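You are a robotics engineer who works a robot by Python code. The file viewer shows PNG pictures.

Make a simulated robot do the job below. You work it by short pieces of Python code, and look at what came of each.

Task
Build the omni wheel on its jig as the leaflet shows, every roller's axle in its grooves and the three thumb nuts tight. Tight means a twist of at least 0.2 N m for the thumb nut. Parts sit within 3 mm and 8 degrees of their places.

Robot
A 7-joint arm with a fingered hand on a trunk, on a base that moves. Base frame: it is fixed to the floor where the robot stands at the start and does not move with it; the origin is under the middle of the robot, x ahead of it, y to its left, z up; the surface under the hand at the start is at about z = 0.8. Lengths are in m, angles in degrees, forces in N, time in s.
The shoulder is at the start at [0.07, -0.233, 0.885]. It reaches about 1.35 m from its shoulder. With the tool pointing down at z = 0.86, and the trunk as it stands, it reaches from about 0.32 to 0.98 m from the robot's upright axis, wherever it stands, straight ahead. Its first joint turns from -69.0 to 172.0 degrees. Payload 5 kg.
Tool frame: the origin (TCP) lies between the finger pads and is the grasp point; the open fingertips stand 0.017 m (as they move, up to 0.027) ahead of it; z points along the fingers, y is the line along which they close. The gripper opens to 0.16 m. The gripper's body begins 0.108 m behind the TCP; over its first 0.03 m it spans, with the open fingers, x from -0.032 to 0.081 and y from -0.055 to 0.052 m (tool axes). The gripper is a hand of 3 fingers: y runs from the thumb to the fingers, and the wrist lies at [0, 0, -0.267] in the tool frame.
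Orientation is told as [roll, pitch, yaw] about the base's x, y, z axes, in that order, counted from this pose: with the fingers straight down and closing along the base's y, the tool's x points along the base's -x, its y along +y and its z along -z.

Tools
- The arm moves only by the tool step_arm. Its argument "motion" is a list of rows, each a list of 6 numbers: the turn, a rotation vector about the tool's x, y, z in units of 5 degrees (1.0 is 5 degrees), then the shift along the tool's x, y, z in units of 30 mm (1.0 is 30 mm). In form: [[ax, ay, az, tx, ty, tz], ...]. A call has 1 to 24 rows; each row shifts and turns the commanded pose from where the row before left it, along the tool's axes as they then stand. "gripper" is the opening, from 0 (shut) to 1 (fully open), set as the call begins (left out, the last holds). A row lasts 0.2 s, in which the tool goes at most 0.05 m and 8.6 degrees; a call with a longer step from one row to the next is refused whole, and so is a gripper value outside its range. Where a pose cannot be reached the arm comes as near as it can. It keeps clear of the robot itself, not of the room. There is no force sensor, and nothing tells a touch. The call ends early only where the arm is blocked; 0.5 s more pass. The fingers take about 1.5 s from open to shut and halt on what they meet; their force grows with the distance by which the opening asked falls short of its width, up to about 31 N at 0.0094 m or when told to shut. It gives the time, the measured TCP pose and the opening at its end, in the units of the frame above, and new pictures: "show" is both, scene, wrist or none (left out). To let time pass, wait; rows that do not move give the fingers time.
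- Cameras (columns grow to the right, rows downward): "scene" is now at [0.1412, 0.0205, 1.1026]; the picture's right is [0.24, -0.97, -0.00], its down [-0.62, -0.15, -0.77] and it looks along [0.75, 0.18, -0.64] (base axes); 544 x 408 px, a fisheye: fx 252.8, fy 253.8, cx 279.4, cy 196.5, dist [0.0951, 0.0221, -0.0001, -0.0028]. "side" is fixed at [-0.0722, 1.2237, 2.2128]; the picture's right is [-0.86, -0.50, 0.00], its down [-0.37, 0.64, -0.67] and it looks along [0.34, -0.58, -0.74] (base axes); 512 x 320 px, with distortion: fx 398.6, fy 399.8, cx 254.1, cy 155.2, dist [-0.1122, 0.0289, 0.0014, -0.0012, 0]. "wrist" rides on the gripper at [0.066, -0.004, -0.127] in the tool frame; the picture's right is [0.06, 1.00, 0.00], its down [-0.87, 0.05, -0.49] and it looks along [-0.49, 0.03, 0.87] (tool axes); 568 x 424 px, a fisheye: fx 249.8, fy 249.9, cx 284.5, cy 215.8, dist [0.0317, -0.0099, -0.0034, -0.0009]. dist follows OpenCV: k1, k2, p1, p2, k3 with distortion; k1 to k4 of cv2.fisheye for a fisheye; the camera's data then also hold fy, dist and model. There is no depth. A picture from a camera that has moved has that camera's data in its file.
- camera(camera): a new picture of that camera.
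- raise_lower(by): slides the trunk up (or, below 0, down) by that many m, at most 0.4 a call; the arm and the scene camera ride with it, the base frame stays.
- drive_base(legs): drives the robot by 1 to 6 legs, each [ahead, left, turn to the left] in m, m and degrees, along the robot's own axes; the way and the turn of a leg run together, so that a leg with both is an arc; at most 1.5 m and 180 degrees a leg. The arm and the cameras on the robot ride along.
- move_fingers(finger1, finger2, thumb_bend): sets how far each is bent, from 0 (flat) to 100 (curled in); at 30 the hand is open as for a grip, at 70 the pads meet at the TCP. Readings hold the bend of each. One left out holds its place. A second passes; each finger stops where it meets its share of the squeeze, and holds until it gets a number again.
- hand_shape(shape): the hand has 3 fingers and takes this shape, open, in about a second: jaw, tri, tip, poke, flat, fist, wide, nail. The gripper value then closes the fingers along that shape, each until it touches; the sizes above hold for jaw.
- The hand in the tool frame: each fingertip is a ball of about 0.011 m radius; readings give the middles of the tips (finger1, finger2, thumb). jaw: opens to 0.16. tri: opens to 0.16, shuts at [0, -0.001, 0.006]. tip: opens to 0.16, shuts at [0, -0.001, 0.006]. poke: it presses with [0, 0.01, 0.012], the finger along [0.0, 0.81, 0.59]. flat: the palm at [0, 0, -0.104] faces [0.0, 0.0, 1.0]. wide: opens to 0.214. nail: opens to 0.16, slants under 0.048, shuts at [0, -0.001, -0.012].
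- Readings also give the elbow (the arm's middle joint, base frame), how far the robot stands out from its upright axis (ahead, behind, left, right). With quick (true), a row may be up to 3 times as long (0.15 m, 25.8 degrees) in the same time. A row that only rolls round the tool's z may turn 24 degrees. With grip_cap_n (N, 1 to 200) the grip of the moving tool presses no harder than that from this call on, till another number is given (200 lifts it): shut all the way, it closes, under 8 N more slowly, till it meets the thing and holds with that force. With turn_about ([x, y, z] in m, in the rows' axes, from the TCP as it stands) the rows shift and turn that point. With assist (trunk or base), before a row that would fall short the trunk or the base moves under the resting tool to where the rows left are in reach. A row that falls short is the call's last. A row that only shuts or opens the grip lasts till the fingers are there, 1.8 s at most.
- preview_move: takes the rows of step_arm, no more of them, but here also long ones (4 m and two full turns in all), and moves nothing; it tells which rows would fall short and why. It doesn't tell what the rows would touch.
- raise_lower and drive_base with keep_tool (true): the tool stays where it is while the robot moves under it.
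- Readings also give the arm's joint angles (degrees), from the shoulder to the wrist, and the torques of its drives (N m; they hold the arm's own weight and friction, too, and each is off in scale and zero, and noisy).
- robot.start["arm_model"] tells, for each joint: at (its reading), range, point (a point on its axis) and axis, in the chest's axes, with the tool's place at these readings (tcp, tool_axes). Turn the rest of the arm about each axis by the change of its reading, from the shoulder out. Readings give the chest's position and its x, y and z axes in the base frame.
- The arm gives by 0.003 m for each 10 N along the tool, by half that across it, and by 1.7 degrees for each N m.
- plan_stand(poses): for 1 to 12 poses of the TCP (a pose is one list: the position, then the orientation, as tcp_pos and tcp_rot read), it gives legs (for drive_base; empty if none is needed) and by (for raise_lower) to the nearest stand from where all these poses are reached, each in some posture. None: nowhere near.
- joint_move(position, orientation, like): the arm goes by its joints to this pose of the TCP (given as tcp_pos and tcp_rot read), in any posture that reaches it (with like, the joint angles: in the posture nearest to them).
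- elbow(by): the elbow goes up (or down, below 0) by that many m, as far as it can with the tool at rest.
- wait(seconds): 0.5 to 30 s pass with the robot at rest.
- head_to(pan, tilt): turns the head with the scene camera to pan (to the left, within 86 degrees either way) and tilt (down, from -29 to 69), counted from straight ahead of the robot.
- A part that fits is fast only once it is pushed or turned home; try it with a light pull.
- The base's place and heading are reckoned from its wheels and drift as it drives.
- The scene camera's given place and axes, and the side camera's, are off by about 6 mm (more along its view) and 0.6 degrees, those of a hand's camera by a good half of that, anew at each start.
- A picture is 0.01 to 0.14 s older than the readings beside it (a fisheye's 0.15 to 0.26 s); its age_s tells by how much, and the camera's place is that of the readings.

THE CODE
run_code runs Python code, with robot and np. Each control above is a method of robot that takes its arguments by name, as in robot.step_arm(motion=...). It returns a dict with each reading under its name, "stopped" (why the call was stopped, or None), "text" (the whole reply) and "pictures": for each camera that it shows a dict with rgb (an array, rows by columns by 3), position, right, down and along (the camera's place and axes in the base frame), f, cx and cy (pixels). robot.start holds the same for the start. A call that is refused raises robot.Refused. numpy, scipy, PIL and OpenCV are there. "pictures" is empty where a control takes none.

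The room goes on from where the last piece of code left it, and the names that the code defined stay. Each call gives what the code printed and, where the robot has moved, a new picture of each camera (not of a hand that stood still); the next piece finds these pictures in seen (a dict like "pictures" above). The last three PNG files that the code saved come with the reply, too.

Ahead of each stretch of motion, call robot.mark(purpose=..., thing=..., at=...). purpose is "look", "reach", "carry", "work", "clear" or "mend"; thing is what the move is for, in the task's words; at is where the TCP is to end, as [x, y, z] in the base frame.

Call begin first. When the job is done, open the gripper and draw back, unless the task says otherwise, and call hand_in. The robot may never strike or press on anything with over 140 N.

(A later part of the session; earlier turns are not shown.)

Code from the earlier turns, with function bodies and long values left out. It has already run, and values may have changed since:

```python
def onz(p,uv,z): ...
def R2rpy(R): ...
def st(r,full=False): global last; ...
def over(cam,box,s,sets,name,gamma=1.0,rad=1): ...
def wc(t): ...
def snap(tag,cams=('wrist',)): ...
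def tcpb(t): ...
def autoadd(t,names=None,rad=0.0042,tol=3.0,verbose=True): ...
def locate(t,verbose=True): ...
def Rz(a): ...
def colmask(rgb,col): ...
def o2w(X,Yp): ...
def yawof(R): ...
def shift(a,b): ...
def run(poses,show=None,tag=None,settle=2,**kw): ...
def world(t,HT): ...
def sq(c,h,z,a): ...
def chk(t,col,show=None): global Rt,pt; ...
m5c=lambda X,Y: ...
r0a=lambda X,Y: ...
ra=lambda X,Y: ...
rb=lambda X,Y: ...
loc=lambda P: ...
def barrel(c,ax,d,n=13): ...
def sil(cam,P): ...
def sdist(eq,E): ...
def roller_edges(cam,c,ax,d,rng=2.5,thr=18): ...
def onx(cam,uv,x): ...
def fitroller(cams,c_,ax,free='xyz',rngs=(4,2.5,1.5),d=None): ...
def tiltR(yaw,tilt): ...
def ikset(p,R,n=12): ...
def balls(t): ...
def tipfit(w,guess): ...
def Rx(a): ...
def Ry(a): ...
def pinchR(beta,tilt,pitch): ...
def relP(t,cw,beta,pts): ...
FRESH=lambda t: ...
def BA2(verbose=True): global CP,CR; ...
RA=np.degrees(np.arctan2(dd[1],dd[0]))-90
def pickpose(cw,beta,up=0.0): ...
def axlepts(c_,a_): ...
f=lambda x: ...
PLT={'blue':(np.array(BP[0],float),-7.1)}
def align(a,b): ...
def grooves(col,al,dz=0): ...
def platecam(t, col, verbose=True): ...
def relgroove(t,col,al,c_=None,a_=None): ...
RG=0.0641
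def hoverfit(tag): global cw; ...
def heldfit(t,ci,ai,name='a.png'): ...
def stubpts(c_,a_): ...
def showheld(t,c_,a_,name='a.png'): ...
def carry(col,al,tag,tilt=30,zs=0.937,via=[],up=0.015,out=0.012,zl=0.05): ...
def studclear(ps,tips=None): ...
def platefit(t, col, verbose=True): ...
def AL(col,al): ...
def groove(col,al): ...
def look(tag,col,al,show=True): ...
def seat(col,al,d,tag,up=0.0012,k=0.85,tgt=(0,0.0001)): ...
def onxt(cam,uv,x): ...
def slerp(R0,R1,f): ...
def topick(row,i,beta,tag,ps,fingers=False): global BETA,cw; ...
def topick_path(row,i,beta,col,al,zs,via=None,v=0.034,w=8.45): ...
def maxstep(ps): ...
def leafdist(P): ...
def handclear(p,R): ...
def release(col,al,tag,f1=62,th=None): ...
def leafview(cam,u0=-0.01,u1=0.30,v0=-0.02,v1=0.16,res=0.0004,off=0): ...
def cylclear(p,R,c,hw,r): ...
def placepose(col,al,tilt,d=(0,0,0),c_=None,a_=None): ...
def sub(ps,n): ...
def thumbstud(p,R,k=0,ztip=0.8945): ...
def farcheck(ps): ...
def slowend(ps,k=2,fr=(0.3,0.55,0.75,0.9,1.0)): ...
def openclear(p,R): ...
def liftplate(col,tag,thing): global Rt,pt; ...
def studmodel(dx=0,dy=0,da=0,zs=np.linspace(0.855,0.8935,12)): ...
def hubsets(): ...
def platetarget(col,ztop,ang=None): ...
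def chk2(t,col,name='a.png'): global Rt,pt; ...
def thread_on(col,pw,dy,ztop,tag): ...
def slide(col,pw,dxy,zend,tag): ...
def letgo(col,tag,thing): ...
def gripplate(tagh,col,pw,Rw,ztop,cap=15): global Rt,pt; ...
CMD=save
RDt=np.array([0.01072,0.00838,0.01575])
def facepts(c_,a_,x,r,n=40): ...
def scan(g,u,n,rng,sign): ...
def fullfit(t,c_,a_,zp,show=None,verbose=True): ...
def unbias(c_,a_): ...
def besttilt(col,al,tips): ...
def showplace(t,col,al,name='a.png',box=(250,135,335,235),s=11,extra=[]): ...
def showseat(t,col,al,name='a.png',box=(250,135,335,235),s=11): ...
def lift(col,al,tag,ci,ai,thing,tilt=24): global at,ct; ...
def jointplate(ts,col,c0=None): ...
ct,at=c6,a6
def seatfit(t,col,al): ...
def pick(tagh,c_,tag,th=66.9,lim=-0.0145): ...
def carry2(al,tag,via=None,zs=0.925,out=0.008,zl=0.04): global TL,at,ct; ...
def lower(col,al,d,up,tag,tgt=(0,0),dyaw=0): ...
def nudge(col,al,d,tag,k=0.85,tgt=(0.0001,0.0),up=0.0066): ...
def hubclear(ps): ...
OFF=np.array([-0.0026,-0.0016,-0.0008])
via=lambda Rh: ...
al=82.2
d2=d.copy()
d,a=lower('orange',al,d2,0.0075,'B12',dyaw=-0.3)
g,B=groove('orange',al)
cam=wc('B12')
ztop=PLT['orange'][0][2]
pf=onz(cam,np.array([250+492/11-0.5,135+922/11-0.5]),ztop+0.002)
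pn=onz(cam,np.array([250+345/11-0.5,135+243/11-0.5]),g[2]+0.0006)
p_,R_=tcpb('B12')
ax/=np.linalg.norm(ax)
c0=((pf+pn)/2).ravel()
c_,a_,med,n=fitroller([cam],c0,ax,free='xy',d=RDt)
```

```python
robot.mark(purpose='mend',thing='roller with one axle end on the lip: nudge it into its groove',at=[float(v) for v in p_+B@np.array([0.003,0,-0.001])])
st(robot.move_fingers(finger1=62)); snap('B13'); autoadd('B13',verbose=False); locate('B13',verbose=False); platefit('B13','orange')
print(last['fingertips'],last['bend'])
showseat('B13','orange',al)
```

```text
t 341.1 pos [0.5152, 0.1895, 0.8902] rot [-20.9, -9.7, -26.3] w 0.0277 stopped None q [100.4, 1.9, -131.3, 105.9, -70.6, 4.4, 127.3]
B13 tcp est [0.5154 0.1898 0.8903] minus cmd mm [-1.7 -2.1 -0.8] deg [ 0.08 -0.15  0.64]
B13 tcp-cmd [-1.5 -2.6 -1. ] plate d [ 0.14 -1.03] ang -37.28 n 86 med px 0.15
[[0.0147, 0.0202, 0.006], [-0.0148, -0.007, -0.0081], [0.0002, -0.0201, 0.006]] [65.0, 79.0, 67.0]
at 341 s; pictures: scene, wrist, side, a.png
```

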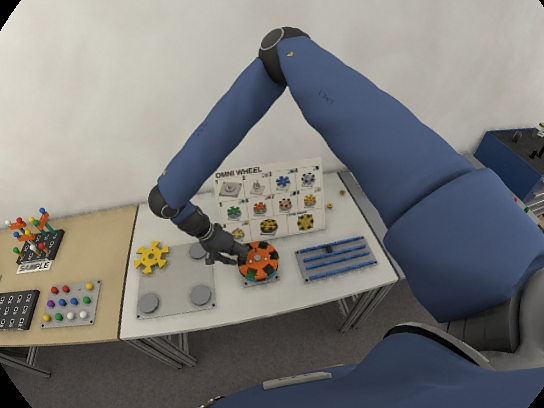

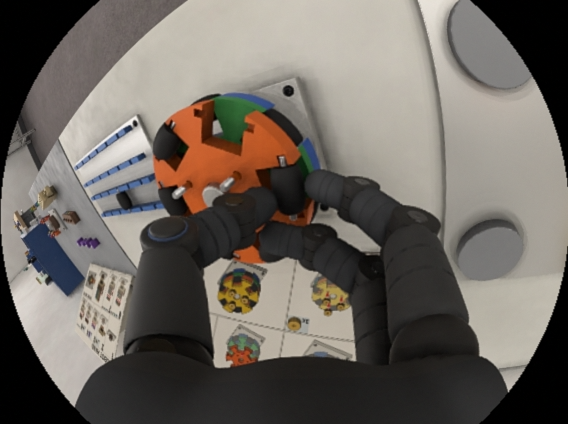

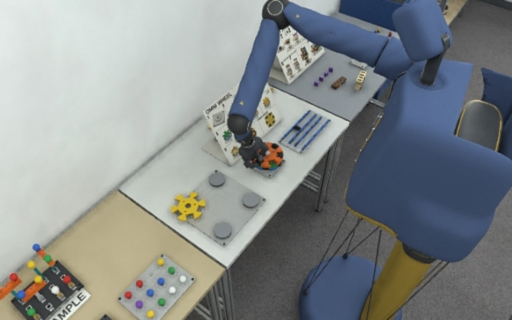

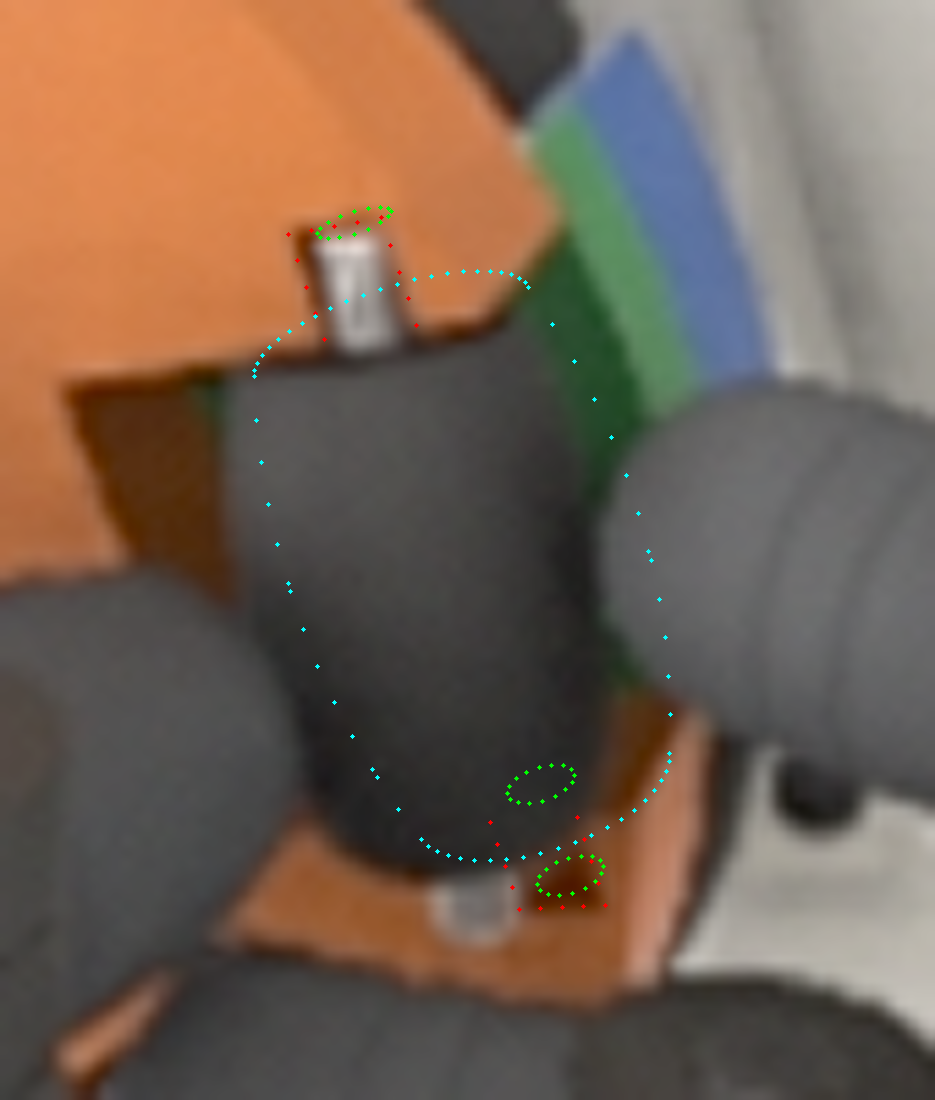

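```python
g,B=groove('orange',al)
run([(CMD[0]+B@np.array([0.004,-0.0015,-0.001])*f,CMD[1]) for f in (0.3,0.6,0.85,1.0)],tag='B14')
autoadd('B14',verbose=False); locate('B14',verbose=False); platefit('B14','orange')
print(last['fingertips'],last['bend'])
seatfit('B14','orange',al)
```

```text
t 342.7 pos [0.5177, 0.1932, 0.8892] rot [-20.9, -9.7, -26.3] w 0.0323 stopped None q [100.3, 1.6, -131.2, 105.3, -70.7, 4.6, 127.1]
   err mm [-1.3 -2.5 -0.9] deg [ 0.11 -0.13  0.69]
B14 tcp est [0.5184 0.1936 0.8899] minus cmd mm [-0.6 -2.1 -0.3] deg [ 0.06 -0.19  0.64]
B14 tcp-cmd [-1.2 -3.4 -0.5] plate d [ 0.2  -1.17] ang -37.78 n 92 med px 0.16
[[0.0147, 0.026, 0.0062], [-0.0148, -0.007, -0.0081], [0.0008, -0.019, 0.0051]] [62.0, 79.0, 67.0]
seated fit [2.2  0.69 0.6 ] 0.82 52
at 343 s; pictures: scene, wrist, side, a.png
```

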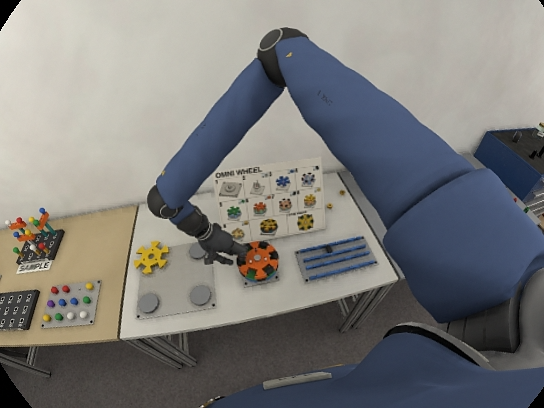

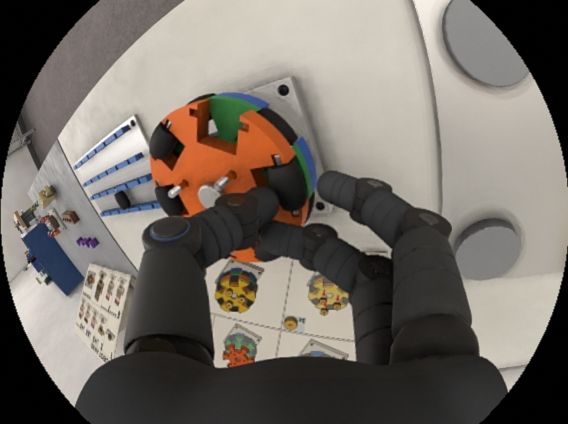

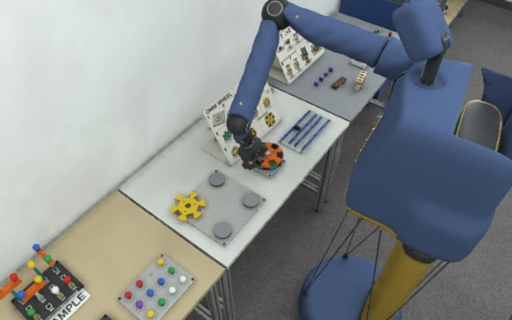

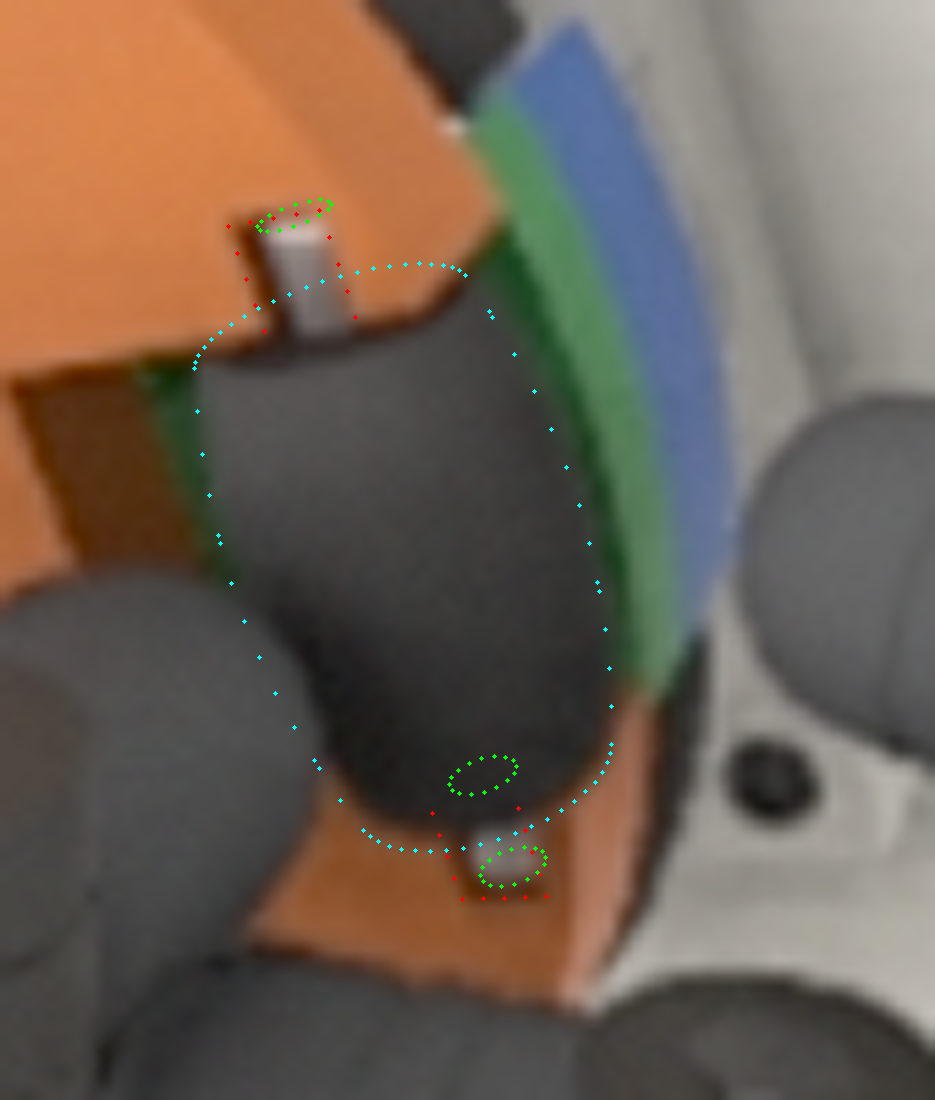

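```python
robot.mark(purpose='clear',thing='roller set in its grooves',at=[float(v) for v in CMD[0]+OFF+[0,0,0.05]])
st(robot.move_fingers(thumb_bend=65.3))
ps=topick_path(1,2,RA+90,'orange',al,0.94,via=lambda R:[(np.array([0.497,0.04,0.938]),slerp(CMD[1],R,0.5))])
print(len(ps),studclear(ps),hubclear(ps),min(int(handclear(p_,R_).min()) for p_,R_ in ps),maxstep(ps))
assert studclear(ps)[2:].min()>=8
cf=topick(1,2,RA+90,'C1',ps)
```

```text
t 343.5 pos [0.5177, 0.1932, 0.8892] rot [-20.9, -9.7, -26.3] w 0.0357 stopped None q [100.3, 1.6, -131.2, 105.3, -70.7, 4.6, 127.1]
16 [ 14  18  29  18  18  13  21  36  60  89 119 150 182 207 212 212] [2, 13, 26, 27, 17, 17, 17, 26, 25, 38, 56, 81, 105, 124, 123, 122] 84 [ 2.  32.8]
16 rows
t 348.0 pos [0.4844, -0.1528, 0.8372] rot [-3.0, -1.2, -27.7] w 0.0358 stopped None q [91.3, 56.9, -123.7, 115.7, -62.8, -14.7, 83.4]
   err mm [-0.4 -1.2 -2.2] deg [-0.23 -0.01  0.12]
C1 tcp est [ 0.4844 -0.1533  0.8374] minus cmd mm [-0.3 -1.7 -2. ] deg [-0.21 -0.09  0.19]
[[0.0147, 0.026, 0.0062], [-0.0148, -0.007, -0.0081], [0.0, -0.0222, 0.0046]] [62.0, 79.0, 65.0]
C1 [('jFR', array([-0. , -1.6]))]
C1 tcp [ 0.4854 -0.1536  0.8378] [ -2.92  -1.26 -27.72] minus cmd [ 0.7 -1.9 -1.6] px 0.03
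roller [-0.5 -0.1  0. ] 0.22 68
tips rel roller [[5.5, 29.2, 11.3], [21.1, -11.4, 27.9], [1.9, -20.9, 15.7]]
at 348 s; pictures: scene, wrist, side, a.png
```

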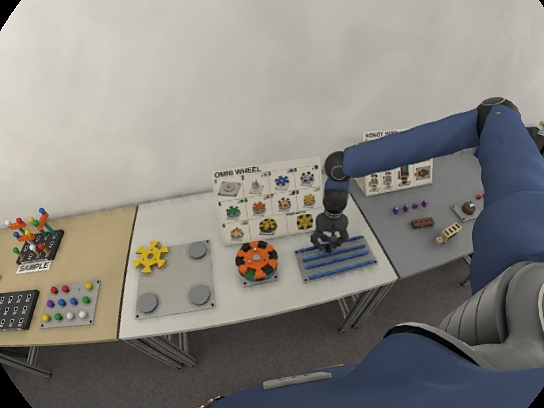

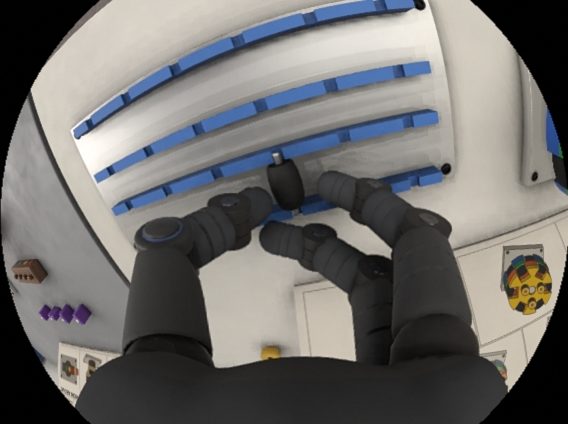

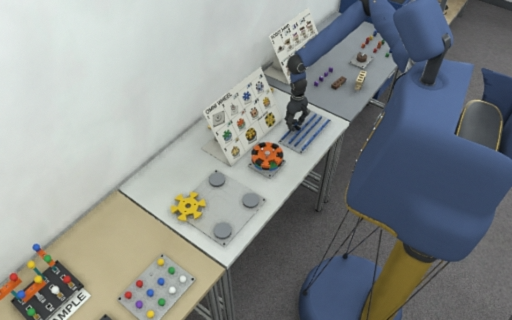

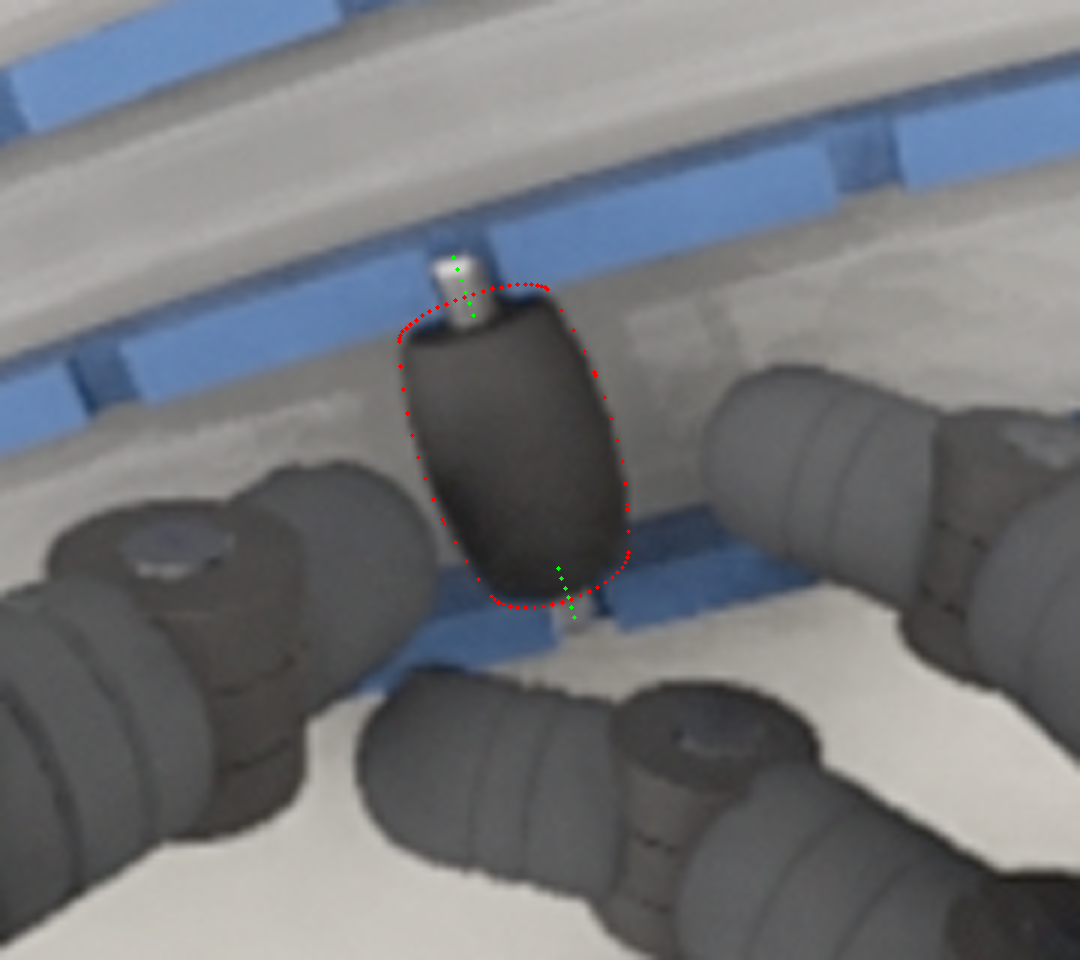

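```python
ci,ai=pick('C1',cf,'C2',th=67.2,lim=-0.0145)
print('w',last['grip_width'])
```

```text
move mm [-2.3 -1.5 -9.9]
t 349.6 pos [0.483, -0.1551, 0.8287] rot [-2.9, -1.2, -27.7] w 0.0358 stopped None q [90.4, 56.9, -123.8, 115.2, -62.1, -15.3, 82.9]
   err mm [ 0.5 -1.9 -0.7] deg [-0.14 -0.05  0.12]
t 350.9 pos [0.4831, -0.1549, 0.8289] rot [-2.9, -1.2, -27.7] w 0.0259 stopped None q [90.4, 56.9, -123.7, 115.2, -62.1, -15.3, 82.9]
[[0.0147, 0.0174, 0.0087], [-0.0148, -0.007, -0.0081], [-0.0002, -0.0197, 0.0049]] [65.0, 79.0, 67.0]
C2 tcp est [ 0.4837 -0.1551  0.8288] minus cmd mm [ 1.2 -1.9 -0.6] deg [-0.2  -0.04  0.13]
C2 tcp [ 0.4838 -0.1554  0.8286] [ -2.97  -1.22 -27.71] minus cmd [ 1.3 -2.2 -0.8] px 0.01
in hand [ 8.8 -0.7  9.8] [-0.933  0.36   0.001]
w 0.0259
at 351 s; pictures: scene, wrist, side, a.png
```

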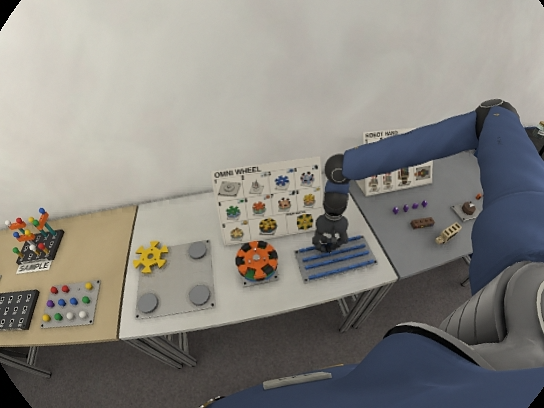

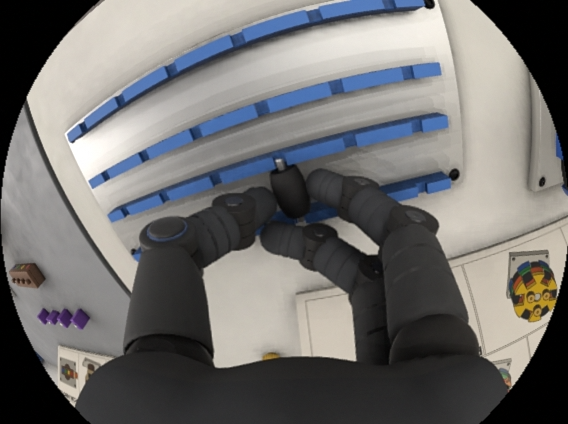

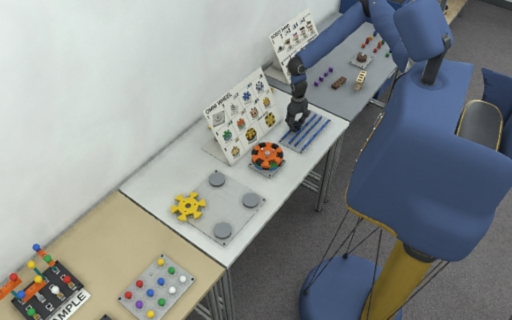

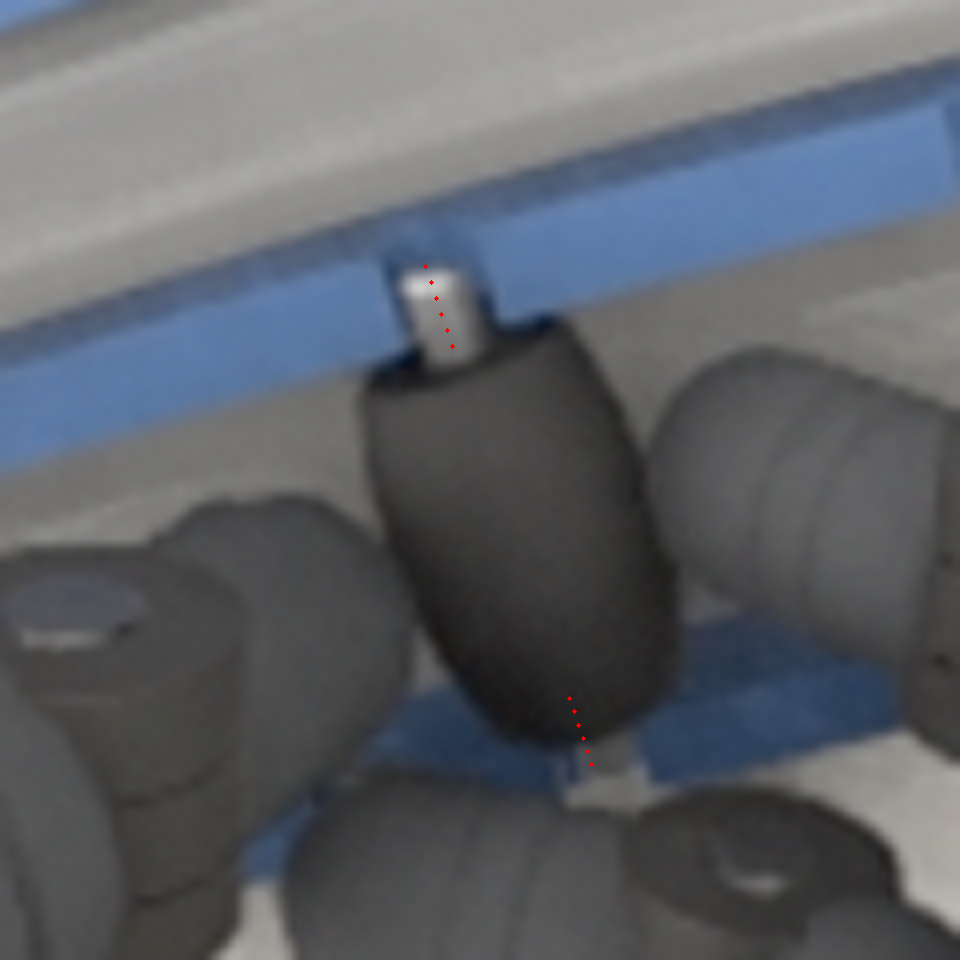

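```python
st(robot.move_fingers(finger1=70,thumb_bend=67.2))
al=142.2
if last['grip_width']<=0.0258:
    lift('orange',al,'C3',ci,ai,'last roller to the near left notch of the orange plate')
    print(placepose('orange',al,26)[0],R2rpy(placepose('orange',al,26)[1]))
```

```text
t 351.8 pos [0.483, -0.1552, 0.829] rot [-3.0, -1.2, -27.7] w 0.0244 stopped None q [90.4, 56.9, -123.7, 115.2, -62.1, -15.3, 82.9]
t 353.3 pos [0.4825, -0.156, 0.8404] rot [-3.0, -1.1, -27.7] w 0.0244 stopped None q [91.3, 57.4, -123.3, 116.1, -63.2, -14.8, 83.3]
   err mm [-0.  -2.8 -1. ] deg [-0.19  0.08  0.12]
C3 tcp est [ 0.4831 -0.1556  0.8404] minus cmd mm [ 0.6 -2.4 -1. ] deg [-0.17 -0.03  0.19]
[[0.0147, 0.0174, 0.0087], [-0.014, -0.0064, -0.0077], [0.0001, -0.0177, 0.0062]] [65.0, 79.0, 68.0]
C3 [ 8.91  0.12 11.65] [-0.923  0.381 -0.05 ] med 0.21 60 15 20
held [ 9.29  0.08 10.75] [-0.925  0.378 -0.02 ]
[0.4536 0.1712 0.8825] [-24.6465  -8.5924  31.5946]
at 353 s; pictures: scene, wrist, side, b.png
```

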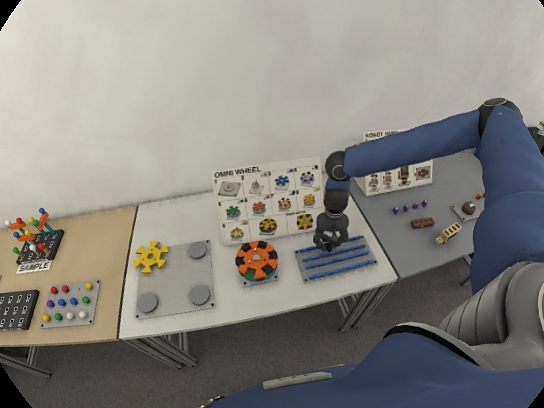

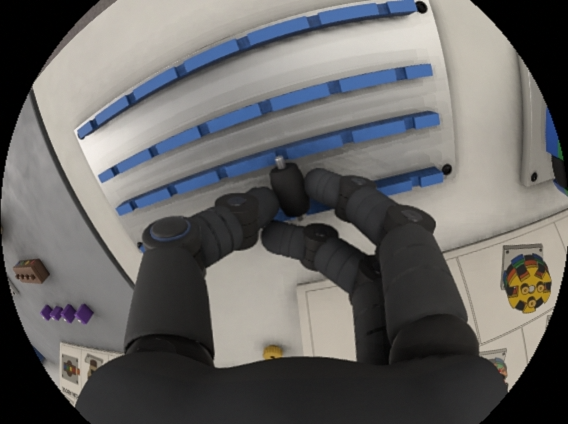

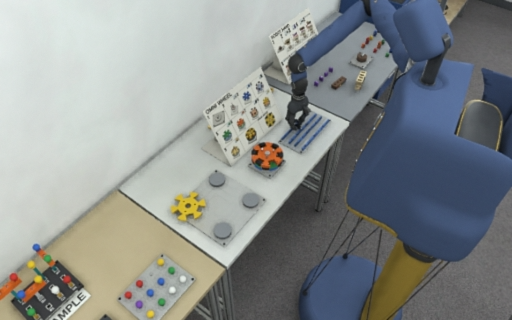

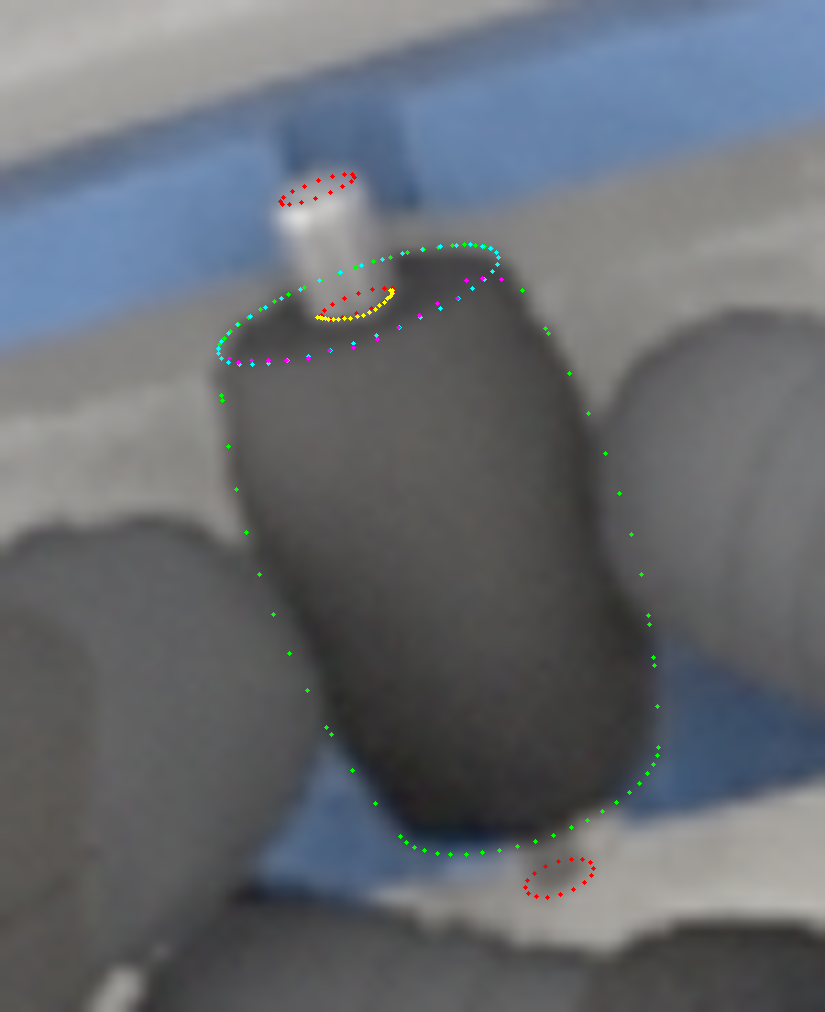

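```python
d,a=carry2(al,'C4',via=lambda Rh:[(np.array([0.462,0.03,0.935]),slerp(CMD[1],Rh,0.55))],zs=0.935,out=0.003)
```

```text
tilt 25 room mm 0.7
17 [221 220 208 185 161 137 114  93  73  55  38  24  23  30  27  19  11] [ 5.  26.3] 94
t 357.5 pos [0.4537, 0.1709, 0.8998] rot [-23.8, -8.3, 31.6] w 0.0243 stopped None q [101.4, 0.8, -134.2, 125.9, -71.5, -23.1, 93.0]
   err mm [-2.6 -1.8 -1.5] deg [-0.05 -0.1   0.13]
C4 tcp est [0.455  0.1714 0.9   ] minus cmd mm [-1.4 -1.3 -1.3] deg [-0.02 -0.1   0.17]
C4 [ 8.81  0.01 11.75] [-0.915  0.399 -0.054] med 0.18 49 14 20
shift in hand mm [-0.11 -0.11  0.1 ] [ 0.007  0.017 -0.005]
C4 tcp-cmd [-1.5 -1.2 -0.9] plate d [ 0.38 -0.68] ang -37.59 n 75 med px 0.2
C4 roller - groove (out, along, up) mm [-0.96 -0.73 17.93] yaw 0.5 pitch 0.1
[[0.0147, 0.0174, 0.0087], [-0.014, -0.0064, -0.0077], [0.0001, -0.0177, 0.0062]]
at 358 s; pictures: scene, wrist, side, a.png
```

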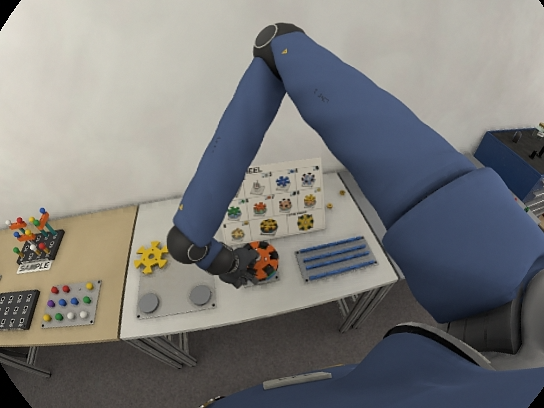

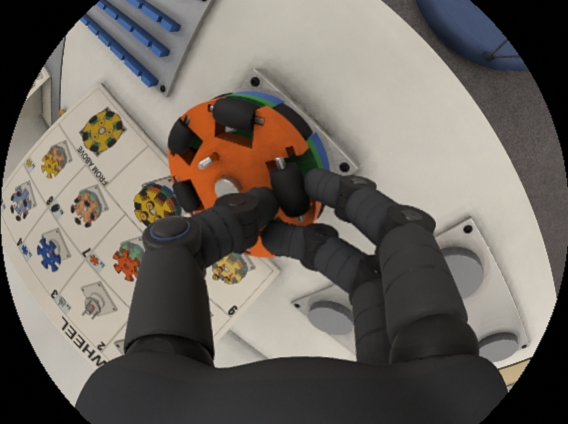

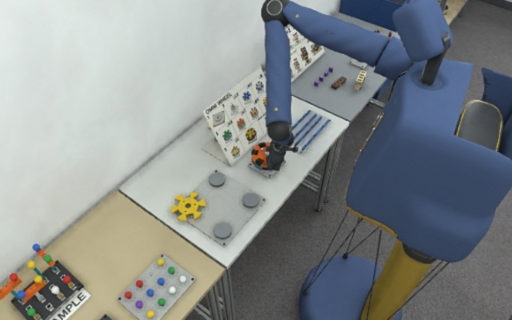

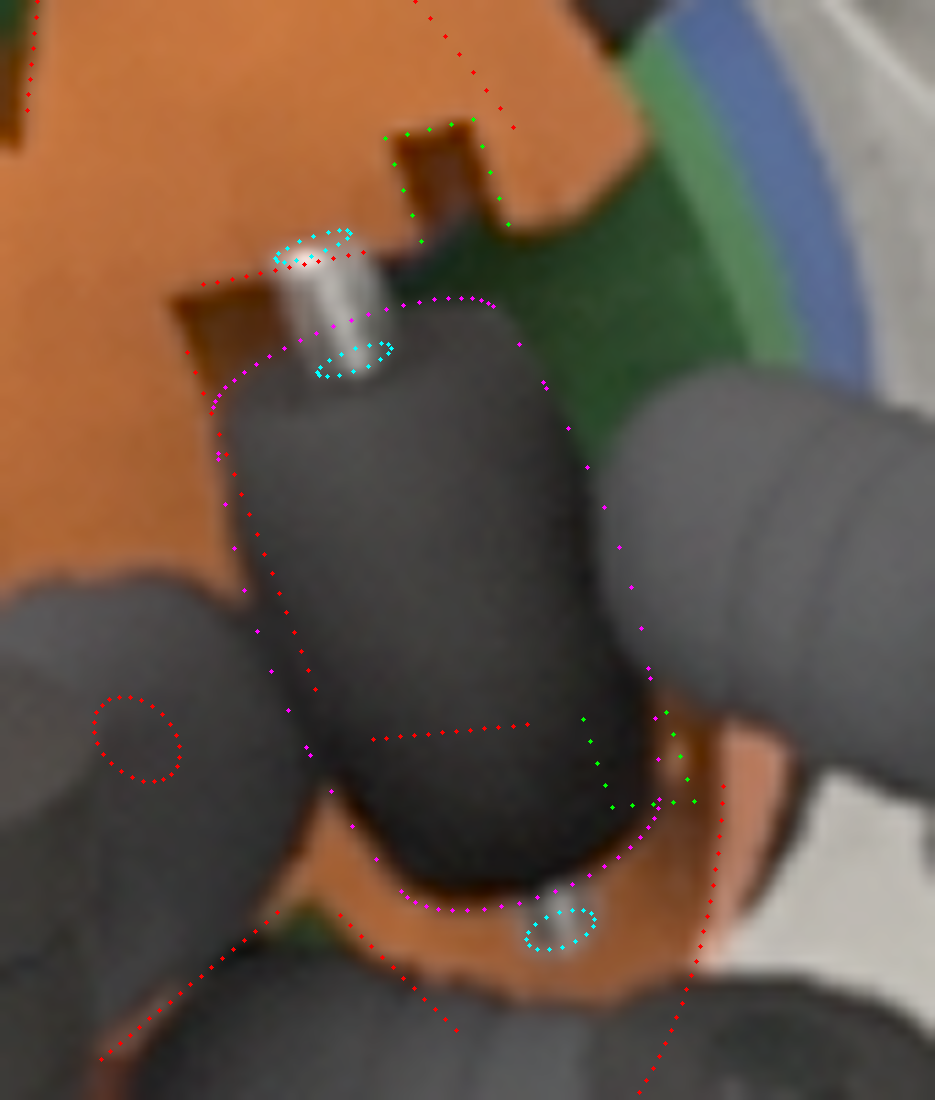

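```python
d2=d.copy(); d2[:2]=(d[:2]-[0.0001,0.0])*0.85
g,B=groove('orange',al); dl=np.r_[0,0,0.0122]-d2; R0=CMD[1].copy(); Rn=Rz(-0.5)@R0; pp=CMD[0]+R0@ct-Rn@ct
run([(pp+B@(dl*f),Rn) for f in ([1,1,0.4],[1,1,1])],tag='C5')
c2,a2=unbias(*fullfit('C5',ct,at,ct[2]+0.0009)); print('shift in hand mm',np.round((c2-ct)*1e3,2),np.round(a2-at,3))
d,a=look('C5','orange',al)
```

```text
t 358.4 pos [0.453, 0.1708, 0.8938] rot [-23.7, -8.4, 31.0] w 0.0243 stopped None q [100.9, 0.7, -134.3, 125.4, -71.5, -23.2, 93.2]
   err mm [-2.3 -1.9 -1.8] deg [ 0.08 -0.14  0.04]
C5 tcp est [0.4542 0.1712 0.8947] minus cmd mm [-1.1 -1.6 -0.9] deg [ 0.08 -0.15  0.11]
C5 [ 8.99 -0.11 11.42] [-0.915  0.4   -0.051] med 0.22 37 14 20
shift in hand mm [ 0.13 -0.18 -0.28] [0.004 0.01  0.001]
C5 tcp-cmd [-1.1 -2.4 -1. ] plate d [ 0.35 -0.88] ang -37.75 n 68 med px 0.18
C5 roller - groove (out, along, up) mm [-0.92  0.57 11.99] yaw 0.13 pitch -0.0
[[0.0147, 0.0174, 0.0087], [-0.014, -0.0064, -0.0077], [0.0001, -0.0177, 0.0062]]
at 358 s; pictures: scene, wrist, side, a.png
```

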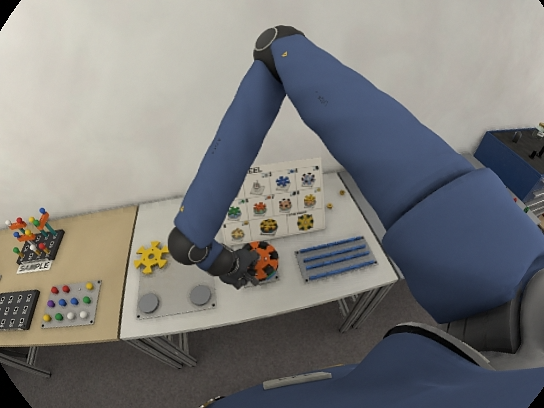

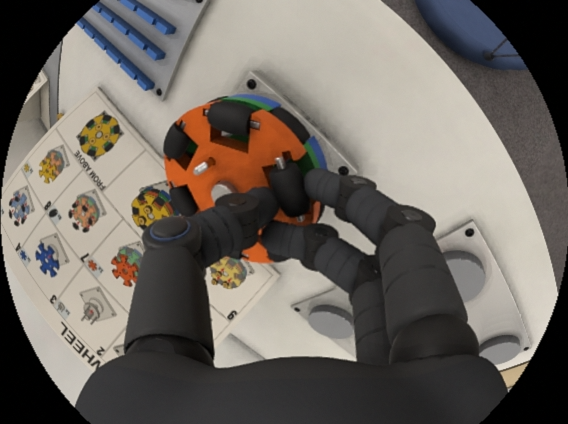

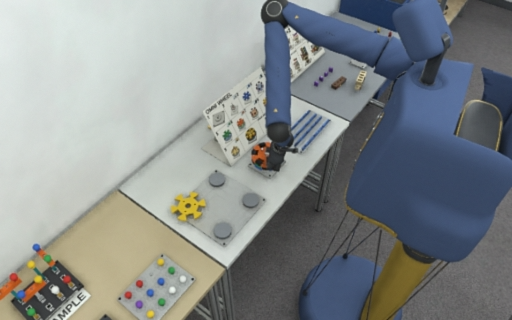

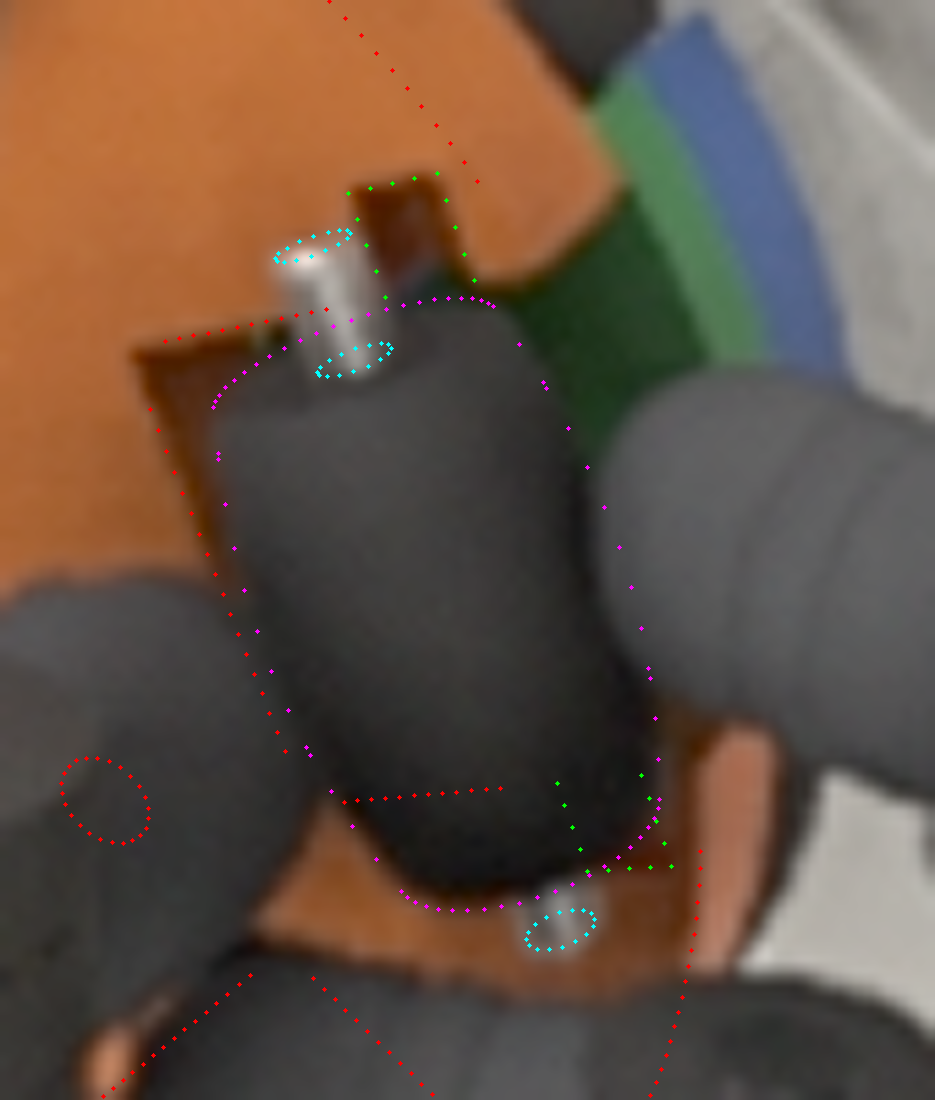

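```python
ct=(ct+c2)/2; at=(at+2*a2)/np.linalg.norm(at+2*a2)
d,a=relgroove('C5','orange',al)
g,B=groove('orange',al); dl=np.r_[0.0001,0.0000,0.0068]-d; dl[:2]*=0.9
run([(CMD[0]+B@(dl*f),CMD[1]) for f in ([1,1,0.1],[1,1,0.5],[1,1,1])],tag='C6')
c2,a2=unbias(*fullfit('C6',ct,at,ct[2]+0.0009)); print('shift in hand mm',np.round((c2-ct)*1e3,2),np.round(a2-at,3))
d,a=look('C6','orange',al)
```

```text
C5 roller - groove (out, along, up) mm [-0.91  0.66 12.14] yaw 0.48 pitch 0.2
t 359.5 pos [0.454, 0.1733, 0.8883] rot [-23.7, -8.4, 31.0] w 0.0243 stopped None q [100.3, 0.6, -134.5, 125.0, -71.4, -23.6, 93.2]
   err mm [-0.9 -0.5 -1.9] deg [ 0.08 -0.14  0.04]
C6 tcp est [0.4543 0.1723 0.8886] minus cmd mm [-0.6 -1.5 -1.6] deg [ 0.08 -0.07  0.15]
C6 [ 8.98  0.01 11.43] [-0.915  0.398 -0.061] med 0.26 36 16 20
shift in hand mm [ 0.06  0.04 -0.13] [ 0.001  0.002 -0.01 ]
C6 tcp-cmd [-0.5 -2.4 -1.6] plate d [ 0.31 -0.82] ang -37.72 n 74 med px 0.15
C6 roller - groove (out, along, up) mm [-0.54 -0.28  6.26] yaw 0.48 pitch 0.19
[[0.0147, 0.0174, 0.0087], [-0.014, -0.0064, -0.0077], [0.0001, -0.0177, 0.0062]]
at 360 s; pictures: scene, wrist, side, a.png
```

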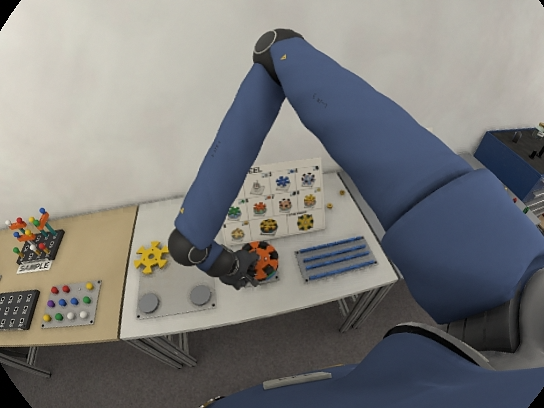

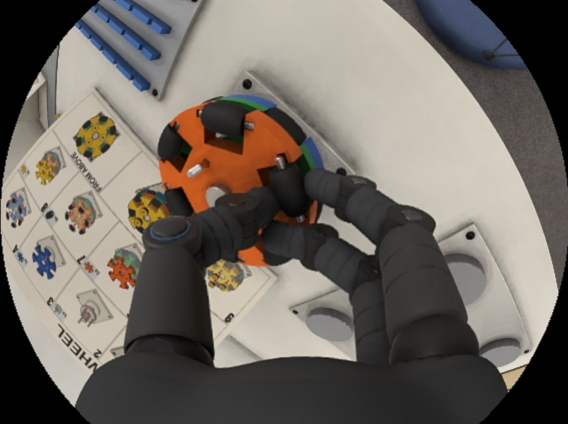

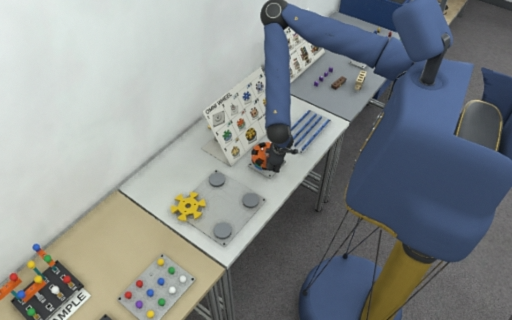

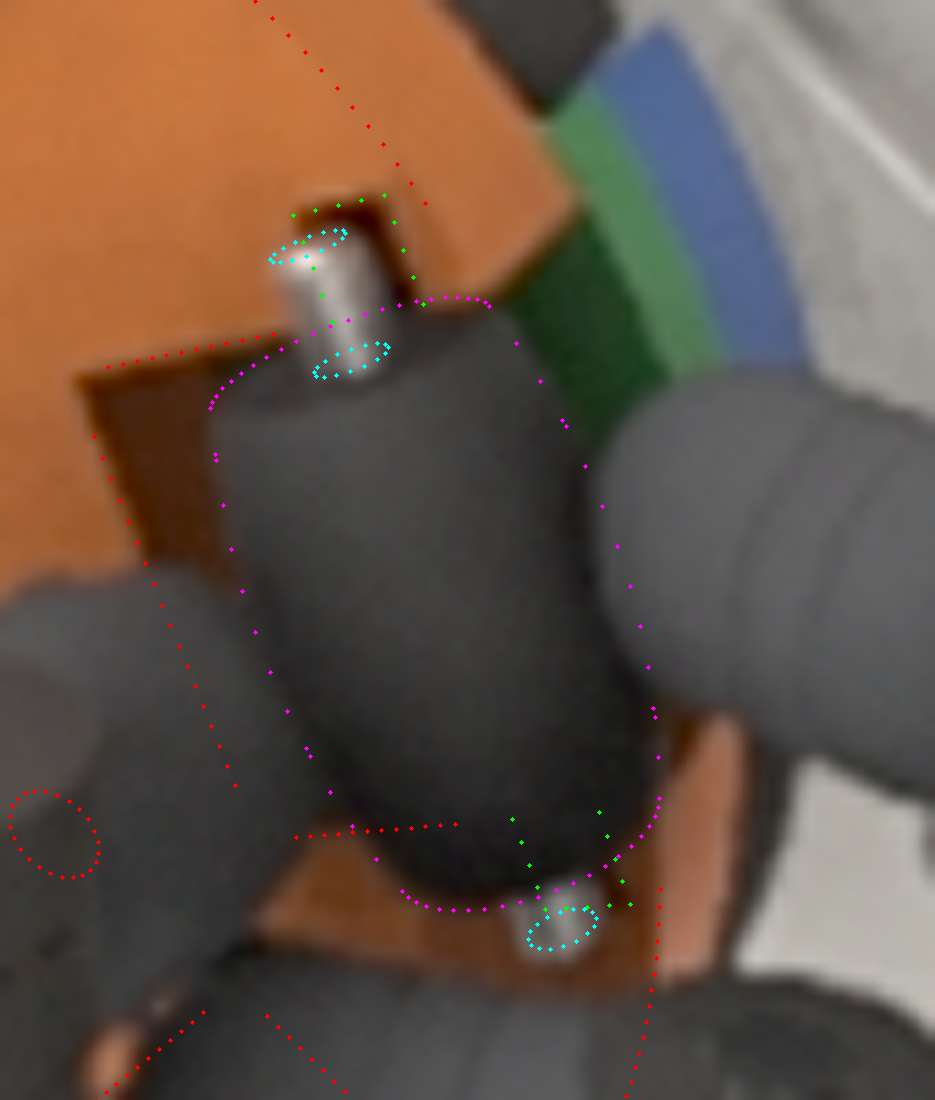

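```python
d,a=seat('orange',al,d,'C7',up=0.0018,k=0.9,tgt=(0.0002,0.0001))
```

```text
t 360.6 pos [0.4539, 0.172, 0.8846] rot [-23.7, -8.4, 31.0] w 0.0243 stopped None q [99.9, 0.5, -134.7, 124.8, -71.4, -24.0, 93.3]
   err mm [-0.3 -1.9 -1.2] deg [ 0.08 -0.14  0.04]
C7 tcp est [0.4538 0.1713 0.8849] minus cmd mm [-0.4 -2.6 -0.9] deg [ 0.01 -0.15  0.16]
C7 tcp-cmd [-0.9 -2.6 -0.9] plate d [ 0.41 -0.86] ang -37.67 n 69 med px 0.16
C7 roller - groove (out, along, up) mm [0.4  0.43 2.45] yaw 0.41 pitch 0.24
[[0.0147, 0.0174, 0.0087], [-0.014, -0.0064, -0.0077], [0.0001, -0.0177, 0.0062]]
at 361 s; pictures: scene, wrist, side, a.png
```

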